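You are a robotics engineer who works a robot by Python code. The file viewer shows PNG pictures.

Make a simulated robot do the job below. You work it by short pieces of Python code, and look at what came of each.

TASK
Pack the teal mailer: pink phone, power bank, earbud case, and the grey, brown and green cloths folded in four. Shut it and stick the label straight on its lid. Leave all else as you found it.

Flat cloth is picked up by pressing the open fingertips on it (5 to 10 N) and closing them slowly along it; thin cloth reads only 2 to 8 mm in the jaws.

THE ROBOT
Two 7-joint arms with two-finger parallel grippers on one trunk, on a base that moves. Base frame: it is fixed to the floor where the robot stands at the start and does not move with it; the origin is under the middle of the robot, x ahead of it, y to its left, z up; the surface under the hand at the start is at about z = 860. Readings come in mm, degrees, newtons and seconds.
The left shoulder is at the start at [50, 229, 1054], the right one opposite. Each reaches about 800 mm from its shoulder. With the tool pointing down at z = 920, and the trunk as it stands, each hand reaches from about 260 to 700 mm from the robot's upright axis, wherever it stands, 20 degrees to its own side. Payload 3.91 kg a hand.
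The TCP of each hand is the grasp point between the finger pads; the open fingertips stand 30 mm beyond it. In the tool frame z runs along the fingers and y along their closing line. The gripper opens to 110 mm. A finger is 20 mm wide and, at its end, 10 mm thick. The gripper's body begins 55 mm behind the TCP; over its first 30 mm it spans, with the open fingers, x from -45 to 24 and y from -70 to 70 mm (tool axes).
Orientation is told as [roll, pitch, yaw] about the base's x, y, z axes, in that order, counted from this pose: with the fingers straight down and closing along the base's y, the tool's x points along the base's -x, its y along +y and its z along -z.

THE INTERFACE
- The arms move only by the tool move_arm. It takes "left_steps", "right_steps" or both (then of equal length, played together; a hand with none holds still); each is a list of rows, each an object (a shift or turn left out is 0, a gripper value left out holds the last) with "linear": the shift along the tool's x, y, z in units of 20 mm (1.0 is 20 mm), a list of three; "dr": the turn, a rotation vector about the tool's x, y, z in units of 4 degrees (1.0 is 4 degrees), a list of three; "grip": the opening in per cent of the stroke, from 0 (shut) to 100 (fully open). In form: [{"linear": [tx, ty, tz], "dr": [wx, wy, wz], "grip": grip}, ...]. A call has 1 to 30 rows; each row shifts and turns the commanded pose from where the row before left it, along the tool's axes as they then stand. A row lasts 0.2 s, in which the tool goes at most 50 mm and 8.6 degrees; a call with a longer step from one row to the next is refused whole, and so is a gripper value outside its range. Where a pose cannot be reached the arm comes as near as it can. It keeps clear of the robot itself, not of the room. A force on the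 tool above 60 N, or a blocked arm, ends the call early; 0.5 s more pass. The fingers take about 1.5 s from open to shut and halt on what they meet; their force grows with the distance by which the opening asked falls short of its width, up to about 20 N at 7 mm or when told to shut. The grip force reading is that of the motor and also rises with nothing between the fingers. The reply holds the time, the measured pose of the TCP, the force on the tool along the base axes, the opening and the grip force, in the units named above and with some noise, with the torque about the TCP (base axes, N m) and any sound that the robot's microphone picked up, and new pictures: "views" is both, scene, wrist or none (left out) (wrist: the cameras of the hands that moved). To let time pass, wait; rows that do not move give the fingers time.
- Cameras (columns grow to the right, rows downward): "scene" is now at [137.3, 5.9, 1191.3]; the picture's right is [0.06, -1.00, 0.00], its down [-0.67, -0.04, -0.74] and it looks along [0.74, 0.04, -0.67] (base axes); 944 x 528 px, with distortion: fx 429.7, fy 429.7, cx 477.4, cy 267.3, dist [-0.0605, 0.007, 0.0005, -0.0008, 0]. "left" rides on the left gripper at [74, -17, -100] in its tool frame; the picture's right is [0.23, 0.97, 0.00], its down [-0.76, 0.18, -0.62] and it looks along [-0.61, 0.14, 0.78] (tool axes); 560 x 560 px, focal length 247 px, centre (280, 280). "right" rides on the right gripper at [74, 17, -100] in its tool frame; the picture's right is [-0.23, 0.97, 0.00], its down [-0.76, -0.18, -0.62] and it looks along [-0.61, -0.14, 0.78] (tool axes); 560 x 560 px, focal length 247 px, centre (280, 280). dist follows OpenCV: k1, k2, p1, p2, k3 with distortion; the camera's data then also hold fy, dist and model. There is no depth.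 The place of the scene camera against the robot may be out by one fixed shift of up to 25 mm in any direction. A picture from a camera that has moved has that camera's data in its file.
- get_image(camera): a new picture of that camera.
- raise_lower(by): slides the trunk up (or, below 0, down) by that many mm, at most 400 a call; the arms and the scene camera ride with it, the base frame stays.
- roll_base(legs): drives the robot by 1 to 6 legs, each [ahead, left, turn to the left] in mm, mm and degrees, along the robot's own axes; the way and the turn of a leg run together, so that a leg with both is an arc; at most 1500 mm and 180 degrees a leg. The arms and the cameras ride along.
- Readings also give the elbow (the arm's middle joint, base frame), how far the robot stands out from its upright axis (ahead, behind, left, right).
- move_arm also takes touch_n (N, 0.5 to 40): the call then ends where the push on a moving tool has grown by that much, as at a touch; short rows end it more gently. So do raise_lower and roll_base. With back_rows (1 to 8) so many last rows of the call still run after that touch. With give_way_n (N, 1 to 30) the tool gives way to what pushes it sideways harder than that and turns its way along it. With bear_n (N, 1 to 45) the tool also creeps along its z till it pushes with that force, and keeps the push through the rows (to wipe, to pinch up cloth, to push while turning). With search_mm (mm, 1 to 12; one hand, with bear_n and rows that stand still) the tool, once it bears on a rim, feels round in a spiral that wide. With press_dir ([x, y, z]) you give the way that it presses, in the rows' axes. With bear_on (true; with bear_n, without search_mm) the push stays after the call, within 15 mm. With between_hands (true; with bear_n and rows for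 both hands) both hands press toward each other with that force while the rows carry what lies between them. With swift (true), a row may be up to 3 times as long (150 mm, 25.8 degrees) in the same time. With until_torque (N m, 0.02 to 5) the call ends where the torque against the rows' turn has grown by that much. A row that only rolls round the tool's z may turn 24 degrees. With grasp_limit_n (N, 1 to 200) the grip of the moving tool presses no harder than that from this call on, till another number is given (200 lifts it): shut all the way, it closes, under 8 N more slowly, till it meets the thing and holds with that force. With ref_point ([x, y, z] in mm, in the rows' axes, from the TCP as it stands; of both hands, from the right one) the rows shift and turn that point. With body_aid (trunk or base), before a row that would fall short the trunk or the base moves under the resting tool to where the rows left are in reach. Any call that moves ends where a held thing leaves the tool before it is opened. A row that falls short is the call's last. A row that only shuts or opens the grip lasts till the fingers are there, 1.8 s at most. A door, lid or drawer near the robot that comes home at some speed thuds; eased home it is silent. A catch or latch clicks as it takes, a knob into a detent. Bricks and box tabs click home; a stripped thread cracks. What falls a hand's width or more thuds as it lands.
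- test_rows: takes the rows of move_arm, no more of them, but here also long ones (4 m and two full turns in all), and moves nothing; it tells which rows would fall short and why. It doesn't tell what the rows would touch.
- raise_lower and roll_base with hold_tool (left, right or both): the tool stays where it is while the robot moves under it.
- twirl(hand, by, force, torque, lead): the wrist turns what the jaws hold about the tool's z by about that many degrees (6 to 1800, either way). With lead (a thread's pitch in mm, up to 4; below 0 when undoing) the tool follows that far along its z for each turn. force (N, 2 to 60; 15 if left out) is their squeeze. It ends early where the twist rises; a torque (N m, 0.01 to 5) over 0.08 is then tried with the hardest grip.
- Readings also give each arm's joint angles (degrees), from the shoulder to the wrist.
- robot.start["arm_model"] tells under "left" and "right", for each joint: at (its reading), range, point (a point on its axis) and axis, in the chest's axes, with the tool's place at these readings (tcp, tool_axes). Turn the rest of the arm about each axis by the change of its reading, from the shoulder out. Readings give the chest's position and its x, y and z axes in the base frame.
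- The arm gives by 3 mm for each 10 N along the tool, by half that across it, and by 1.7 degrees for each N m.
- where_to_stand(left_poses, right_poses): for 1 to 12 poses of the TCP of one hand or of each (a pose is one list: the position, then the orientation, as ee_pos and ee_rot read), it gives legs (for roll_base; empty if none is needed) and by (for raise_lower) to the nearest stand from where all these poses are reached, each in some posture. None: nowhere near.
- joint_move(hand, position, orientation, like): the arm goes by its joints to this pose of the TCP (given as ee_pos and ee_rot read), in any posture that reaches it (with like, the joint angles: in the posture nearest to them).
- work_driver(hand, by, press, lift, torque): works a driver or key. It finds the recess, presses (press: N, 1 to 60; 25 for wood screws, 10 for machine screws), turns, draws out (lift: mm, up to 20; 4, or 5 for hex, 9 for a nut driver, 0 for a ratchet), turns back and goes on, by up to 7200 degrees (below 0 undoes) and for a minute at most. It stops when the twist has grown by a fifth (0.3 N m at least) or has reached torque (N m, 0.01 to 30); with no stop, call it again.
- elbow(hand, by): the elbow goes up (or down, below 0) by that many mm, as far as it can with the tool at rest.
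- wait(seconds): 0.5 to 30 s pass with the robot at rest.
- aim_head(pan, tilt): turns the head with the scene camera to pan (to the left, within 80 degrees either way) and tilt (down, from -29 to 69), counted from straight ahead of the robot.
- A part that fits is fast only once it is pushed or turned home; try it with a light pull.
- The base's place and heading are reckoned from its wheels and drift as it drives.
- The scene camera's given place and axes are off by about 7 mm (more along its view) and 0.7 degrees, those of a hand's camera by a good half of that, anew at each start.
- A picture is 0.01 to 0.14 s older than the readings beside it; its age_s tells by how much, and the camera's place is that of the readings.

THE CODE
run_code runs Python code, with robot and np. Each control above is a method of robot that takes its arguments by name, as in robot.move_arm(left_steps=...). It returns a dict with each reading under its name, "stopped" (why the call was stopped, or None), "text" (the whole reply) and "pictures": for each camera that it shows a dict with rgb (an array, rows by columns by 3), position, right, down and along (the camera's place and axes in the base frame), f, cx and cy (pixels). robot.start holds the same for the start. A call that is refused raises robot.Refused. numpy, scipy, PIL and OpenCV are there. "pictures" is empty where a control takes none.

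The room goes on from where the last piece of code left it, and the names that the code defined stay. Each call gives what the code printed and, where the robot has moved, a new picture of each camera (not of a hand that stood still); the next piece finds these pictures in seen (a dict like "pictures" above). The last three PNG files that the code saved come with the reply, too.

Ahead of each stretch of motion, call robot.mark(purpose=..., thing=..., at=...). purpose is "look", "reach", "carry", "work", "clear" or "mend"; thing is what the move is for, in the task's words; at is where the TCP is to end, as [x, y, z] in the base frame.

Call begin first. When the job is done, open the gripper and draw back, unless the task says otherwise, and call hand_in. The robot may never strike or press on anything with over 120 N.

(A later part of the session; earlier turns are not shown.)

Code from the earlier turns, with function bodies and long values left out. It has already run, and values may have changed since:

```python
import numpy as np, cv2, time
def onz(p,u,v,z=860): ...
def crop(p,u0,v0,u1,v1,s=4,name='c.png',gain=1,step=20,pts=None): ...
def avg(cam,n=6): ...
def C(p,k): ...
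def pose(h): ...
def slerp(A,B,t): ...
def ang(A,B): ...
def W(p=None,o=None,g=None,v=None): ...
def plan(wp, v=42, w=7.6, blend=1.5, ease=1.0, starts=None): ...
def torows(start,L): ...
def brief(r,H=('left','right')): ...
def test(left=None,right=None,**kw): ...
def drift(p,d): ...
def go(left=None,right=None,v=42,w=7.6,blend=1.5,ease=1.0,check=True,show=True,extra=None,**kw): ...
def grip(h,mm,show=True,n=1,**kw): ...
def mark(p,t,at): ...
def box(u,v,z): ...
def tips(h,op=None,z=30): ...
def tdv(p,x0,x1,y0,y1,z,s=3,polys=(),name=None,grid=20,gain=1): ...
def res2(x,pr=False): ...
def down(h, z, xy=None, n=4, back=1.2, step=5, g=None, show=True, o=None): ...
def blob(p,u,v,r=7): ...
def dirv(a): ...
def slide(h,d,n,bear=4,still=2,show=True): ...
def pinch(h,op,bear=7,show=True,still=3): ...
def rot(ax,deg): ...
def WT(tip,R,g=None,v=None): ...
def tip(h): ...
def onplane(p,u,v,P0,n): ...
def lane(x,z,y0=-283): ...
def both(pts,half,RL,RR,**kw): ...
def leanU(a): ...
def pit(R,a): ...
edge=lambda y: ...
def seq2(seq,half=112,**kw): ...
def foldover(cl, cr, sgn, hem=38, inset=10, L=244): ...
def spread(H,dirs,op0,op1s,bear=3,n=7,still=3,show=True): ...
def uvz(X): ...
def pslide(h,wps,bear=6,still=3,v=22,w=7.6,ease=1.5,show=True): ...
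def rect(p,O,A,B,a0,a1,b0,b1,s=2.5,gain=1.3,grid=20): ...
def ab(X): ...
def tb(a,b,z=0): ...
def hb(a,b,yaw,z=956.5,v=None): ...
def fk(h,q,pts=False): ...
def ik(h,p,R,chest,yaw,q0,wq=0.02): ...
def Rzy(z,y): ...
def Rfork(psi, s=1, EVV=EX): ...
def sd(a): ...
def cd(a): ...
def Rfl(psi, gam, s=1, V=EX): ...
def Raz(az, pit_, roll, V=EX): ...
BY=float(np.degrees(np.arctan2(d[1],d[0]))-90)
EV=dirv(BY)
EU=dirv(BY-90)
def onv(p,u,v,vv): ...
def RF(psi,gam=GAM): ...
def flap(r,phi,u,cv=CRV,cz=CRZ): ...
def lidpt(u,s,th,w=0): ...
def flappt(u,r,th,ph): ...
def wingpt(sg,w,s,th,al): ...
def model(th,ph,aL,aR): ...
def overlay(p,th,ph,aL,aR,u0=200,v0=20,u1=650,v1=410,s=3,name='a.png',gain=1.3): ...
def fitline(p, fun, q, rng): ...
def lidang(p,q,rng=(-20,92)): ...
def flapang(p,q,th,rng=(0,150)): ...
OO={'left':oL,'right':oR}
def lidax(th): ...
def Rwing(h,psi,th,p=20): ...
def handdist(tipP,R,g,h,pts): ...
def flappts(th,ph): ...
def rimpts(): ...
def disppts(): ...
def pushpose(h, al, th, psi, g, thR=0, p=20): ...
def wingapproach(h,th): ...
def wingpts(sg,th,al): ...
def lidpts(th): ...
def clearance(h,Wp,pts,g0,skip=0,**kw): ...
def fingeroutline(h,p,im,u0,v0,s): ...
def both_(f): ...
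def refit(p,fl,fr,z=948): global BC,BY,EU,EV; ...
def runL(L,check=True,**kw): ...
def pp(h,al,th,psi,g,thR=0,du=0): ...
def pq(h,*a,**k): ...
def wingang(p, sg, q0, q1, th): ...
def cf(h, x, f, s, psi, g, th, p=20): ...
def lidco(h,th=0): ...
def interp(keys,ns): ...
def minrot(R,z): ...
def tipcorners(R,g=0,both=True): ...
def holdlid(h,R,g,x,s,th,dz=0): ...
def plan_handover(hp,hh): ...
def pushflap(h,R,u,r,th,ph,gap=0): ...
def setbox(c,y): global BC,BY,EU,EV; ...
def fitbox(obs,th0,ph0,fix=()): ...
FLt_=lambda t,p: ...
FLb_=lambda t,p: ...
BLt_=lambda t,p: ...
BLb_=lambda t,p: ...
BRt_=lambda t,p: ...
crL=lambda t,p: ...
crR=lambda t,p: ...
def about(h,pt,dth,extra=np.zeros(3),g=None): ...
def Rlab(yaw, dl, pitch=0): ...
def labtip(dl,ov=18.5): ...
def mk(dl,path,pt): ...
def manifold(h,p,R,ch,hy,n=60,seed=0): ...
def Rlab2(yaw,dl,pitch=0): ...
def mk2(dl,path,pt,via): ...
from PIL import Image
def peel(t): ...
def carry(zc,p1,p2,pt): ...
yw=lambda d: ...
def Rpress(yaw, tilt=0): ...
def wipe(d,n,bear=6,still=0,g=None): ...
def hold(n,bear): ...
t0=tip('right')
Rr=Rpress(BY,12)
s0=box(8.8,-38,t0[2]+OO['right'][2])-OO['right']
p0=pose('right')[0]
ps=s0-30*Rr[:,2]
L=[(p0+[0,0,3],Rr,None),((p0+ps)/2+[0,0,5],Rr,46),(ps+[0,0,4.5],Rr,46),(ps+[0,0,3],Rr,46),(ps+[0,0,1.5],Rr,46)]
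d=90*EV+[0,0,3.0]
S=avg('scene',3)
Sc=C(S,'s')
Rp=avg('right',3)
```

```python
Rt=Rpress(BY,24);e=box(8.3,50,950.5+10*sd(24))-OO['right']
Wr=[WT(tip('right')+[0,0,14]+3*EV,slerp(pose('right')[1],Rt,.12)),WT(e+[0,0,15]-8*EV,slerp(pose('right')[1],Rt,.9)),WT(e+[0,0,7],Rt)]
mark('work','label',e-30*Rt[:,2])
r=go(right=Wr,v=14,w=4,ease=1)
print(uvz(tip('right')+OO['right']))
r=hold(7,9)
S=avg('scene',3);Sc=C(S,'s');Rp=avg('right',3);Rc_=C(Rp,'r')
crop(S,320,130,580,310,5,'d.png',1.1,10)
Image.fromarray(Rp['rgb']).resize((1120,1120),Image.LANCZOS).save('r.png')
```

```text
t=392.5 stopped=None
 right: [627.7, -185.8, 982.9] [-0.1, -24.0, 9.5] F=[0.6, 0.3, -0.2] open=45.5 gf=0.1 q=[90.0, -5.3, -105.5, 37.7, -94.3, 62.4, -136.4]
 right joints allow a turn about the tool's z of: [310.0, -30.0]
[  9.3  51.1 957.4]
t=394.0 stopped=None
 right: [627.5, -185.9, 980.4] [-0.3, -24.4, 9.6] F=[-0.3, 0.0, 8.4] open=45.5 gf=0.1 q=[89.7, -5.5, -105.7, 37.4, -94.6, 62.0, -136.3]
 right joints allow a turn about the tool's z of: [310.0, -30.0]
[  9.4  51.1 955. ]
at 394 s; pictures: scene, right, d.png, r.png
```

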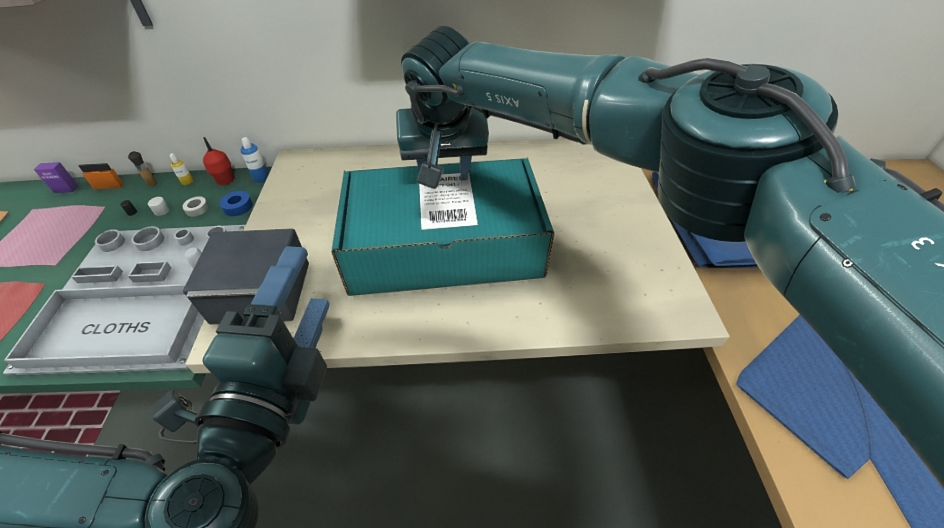

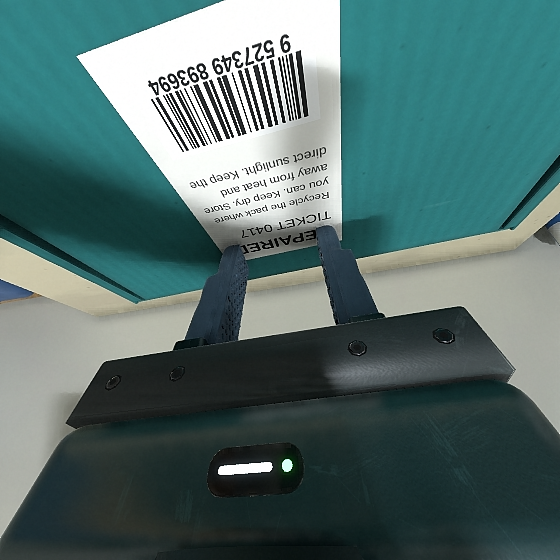

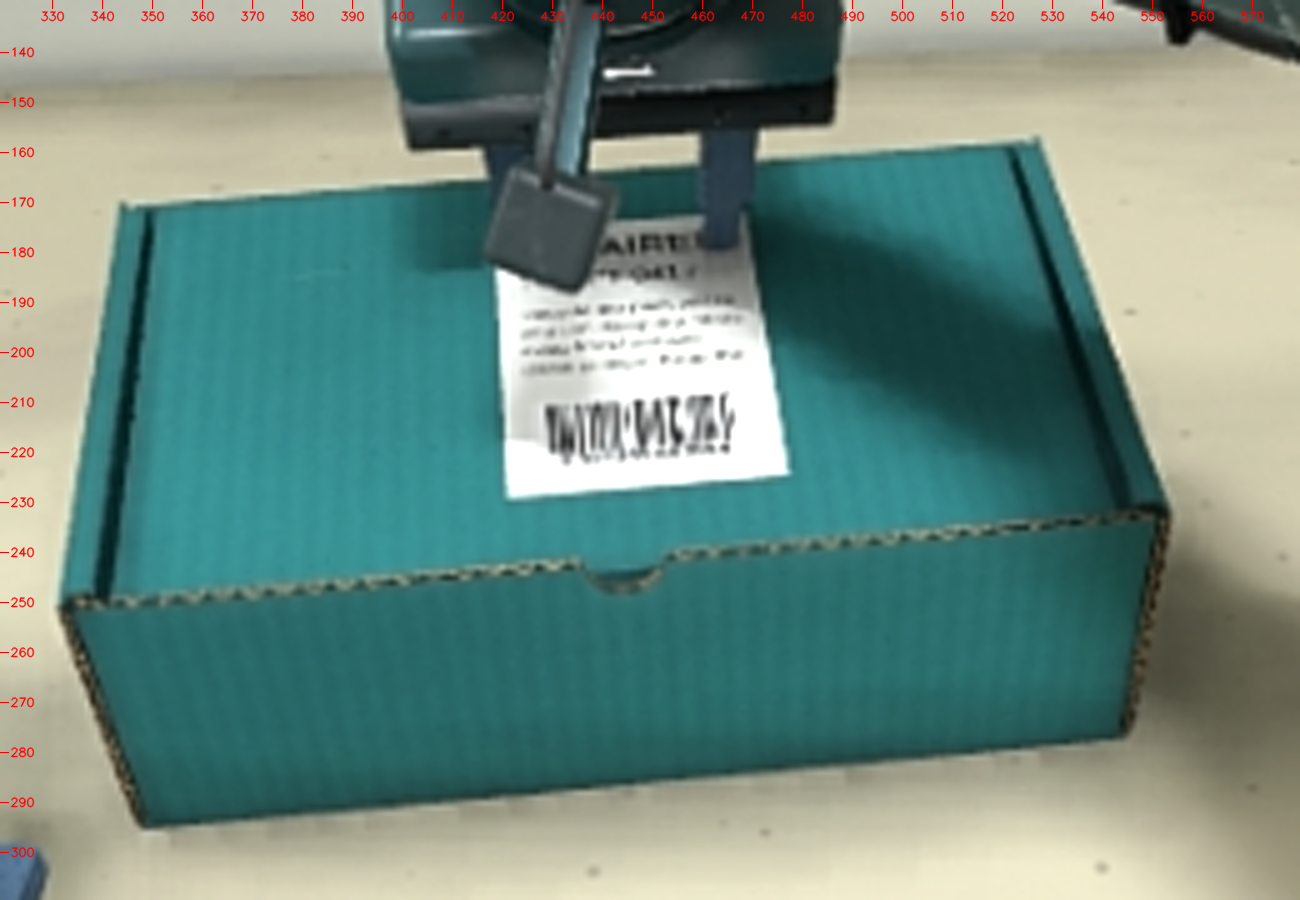

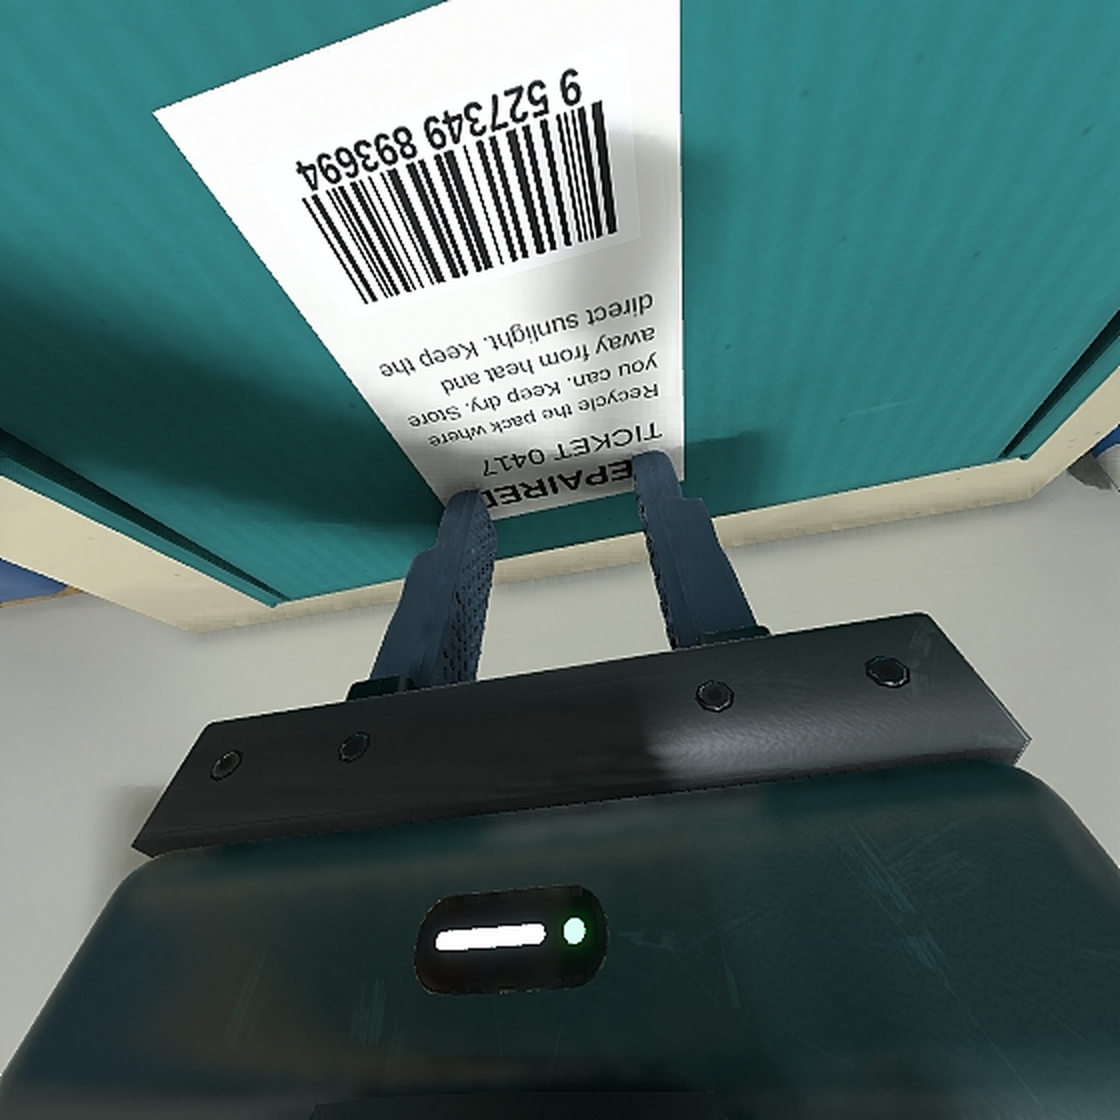

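```python
Wr=[WT(tip('right')+[0,0,30]-10*EV,Rt,v=22),WT(box(170,-170,1060),Rpress(BY-15,12),g=80)]
print(test(right=Wr)['text'])
mark('clear','teal mailer',Wr[-1]['p'])
r=go(right=Wr,v=36,ease=1.5)
S=avg('scene',4);Sc=C(S,'s');Rp=avg('right',3);Rc_=C(Rp,'r');Lp=avg('left',2)
crop(S,320,140,580,310,5,'d.png',1.1,10)
Image.fromarray(Rp['rgb']).resize((1120,1120),Image.LANCZOS).save('r.png')
im=rect(Sc,box(0,0,949),EU,EV,-160,160,-100,100,s=4,gain=1.1);Image.fromarray(im).save('t.png')
```

```text
every row is in reach
t=396.7 stopped=None
 right: [445.7, -382.2, 1083.9] [3.2, -11.6, -5.3] F=[0.7, 0.5, 0.1] open=79.6 gf=0.1 q=[111.0, 43.9, -104.2, 109.1, -86.1, 79.5, -105.2]
 right joints allow a turn about the tool's z of: [290.0, -60.0]
at 397 s; pictures: scene, right, d.png, r.png, t.png
```

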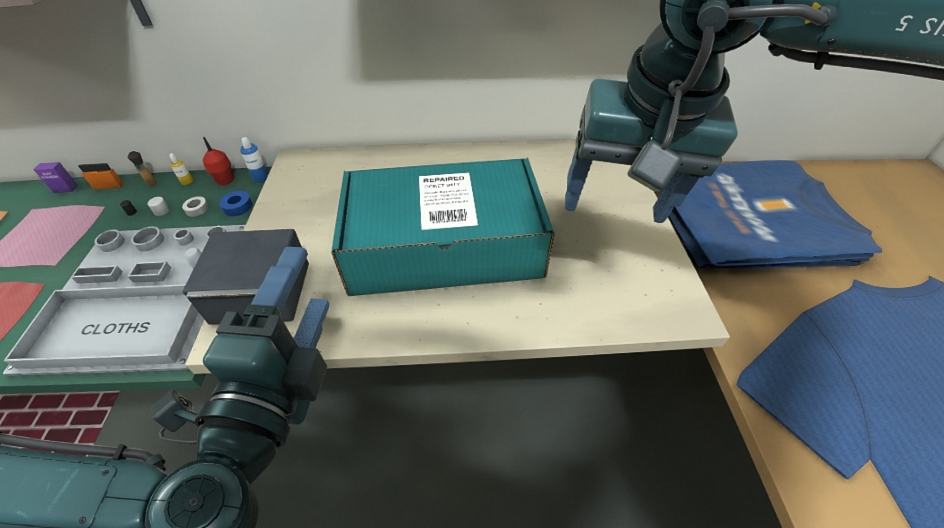

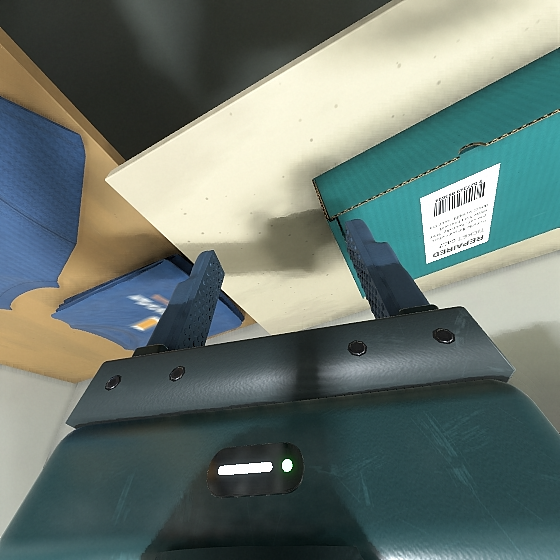

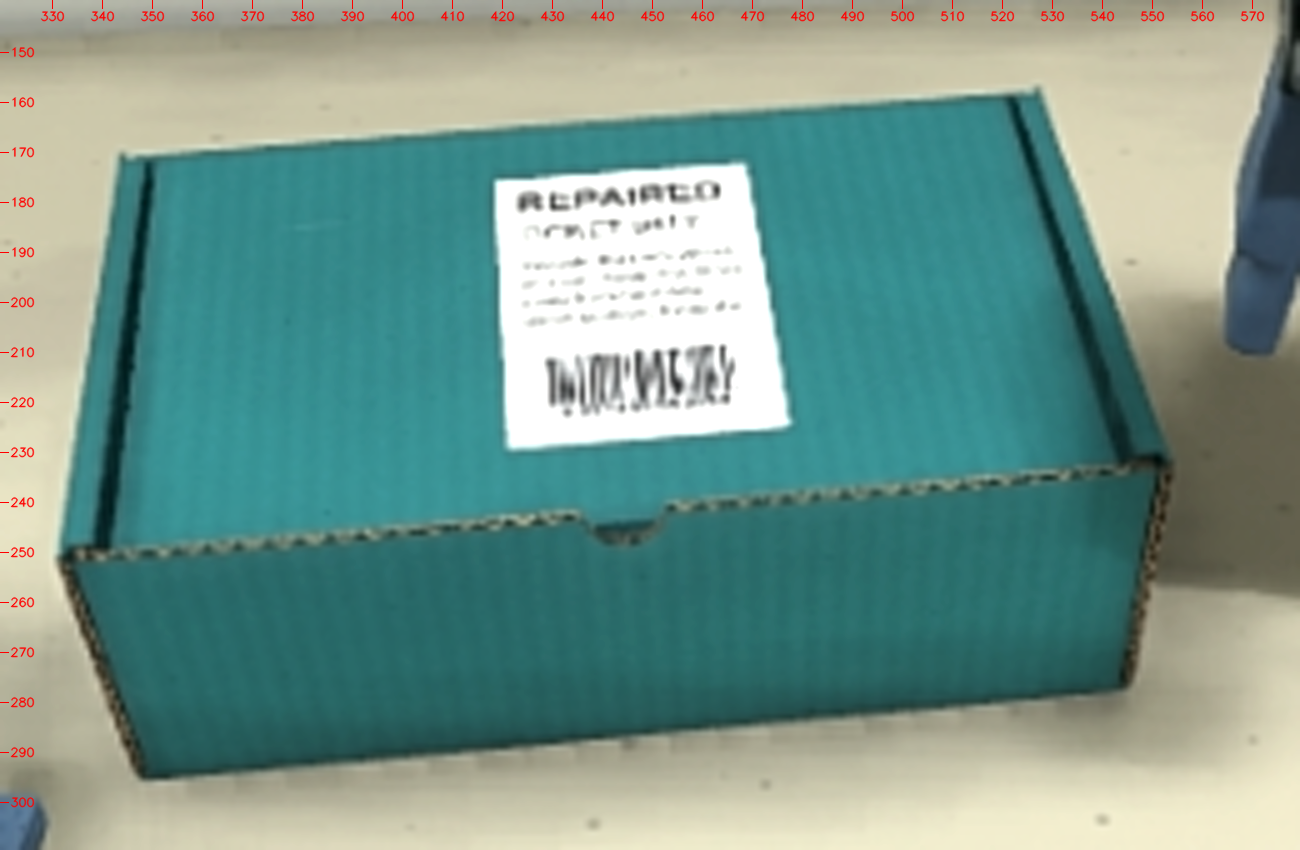

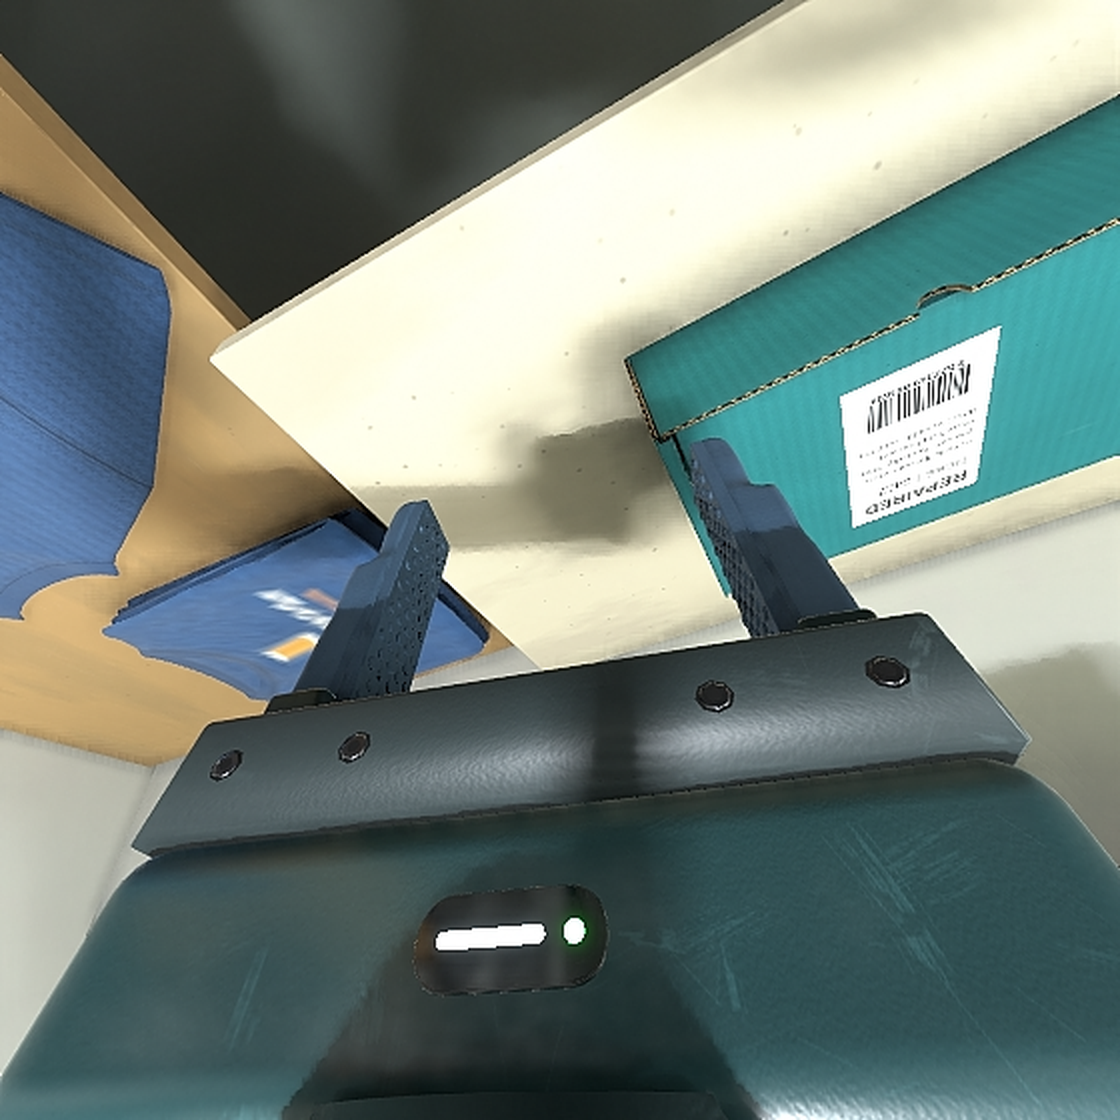

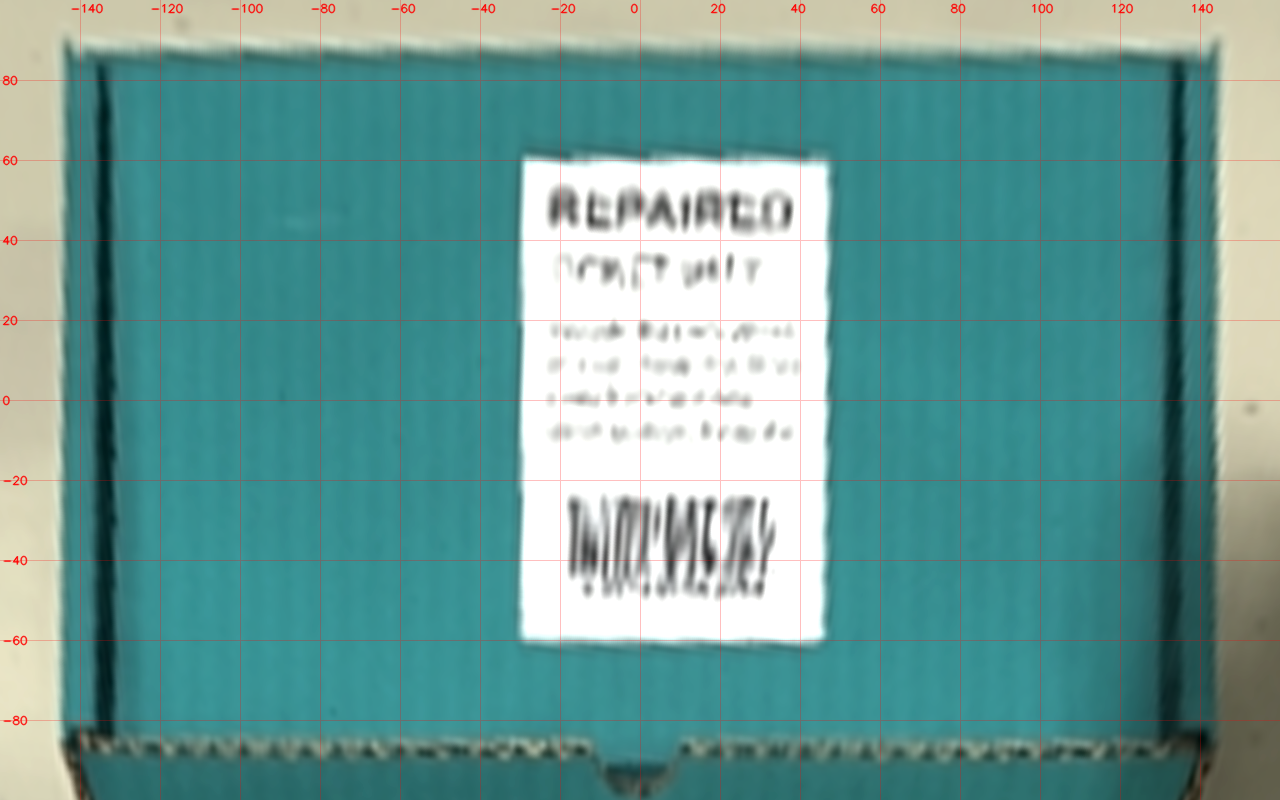

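Request:
hand_in()

```text
Handed in.
```

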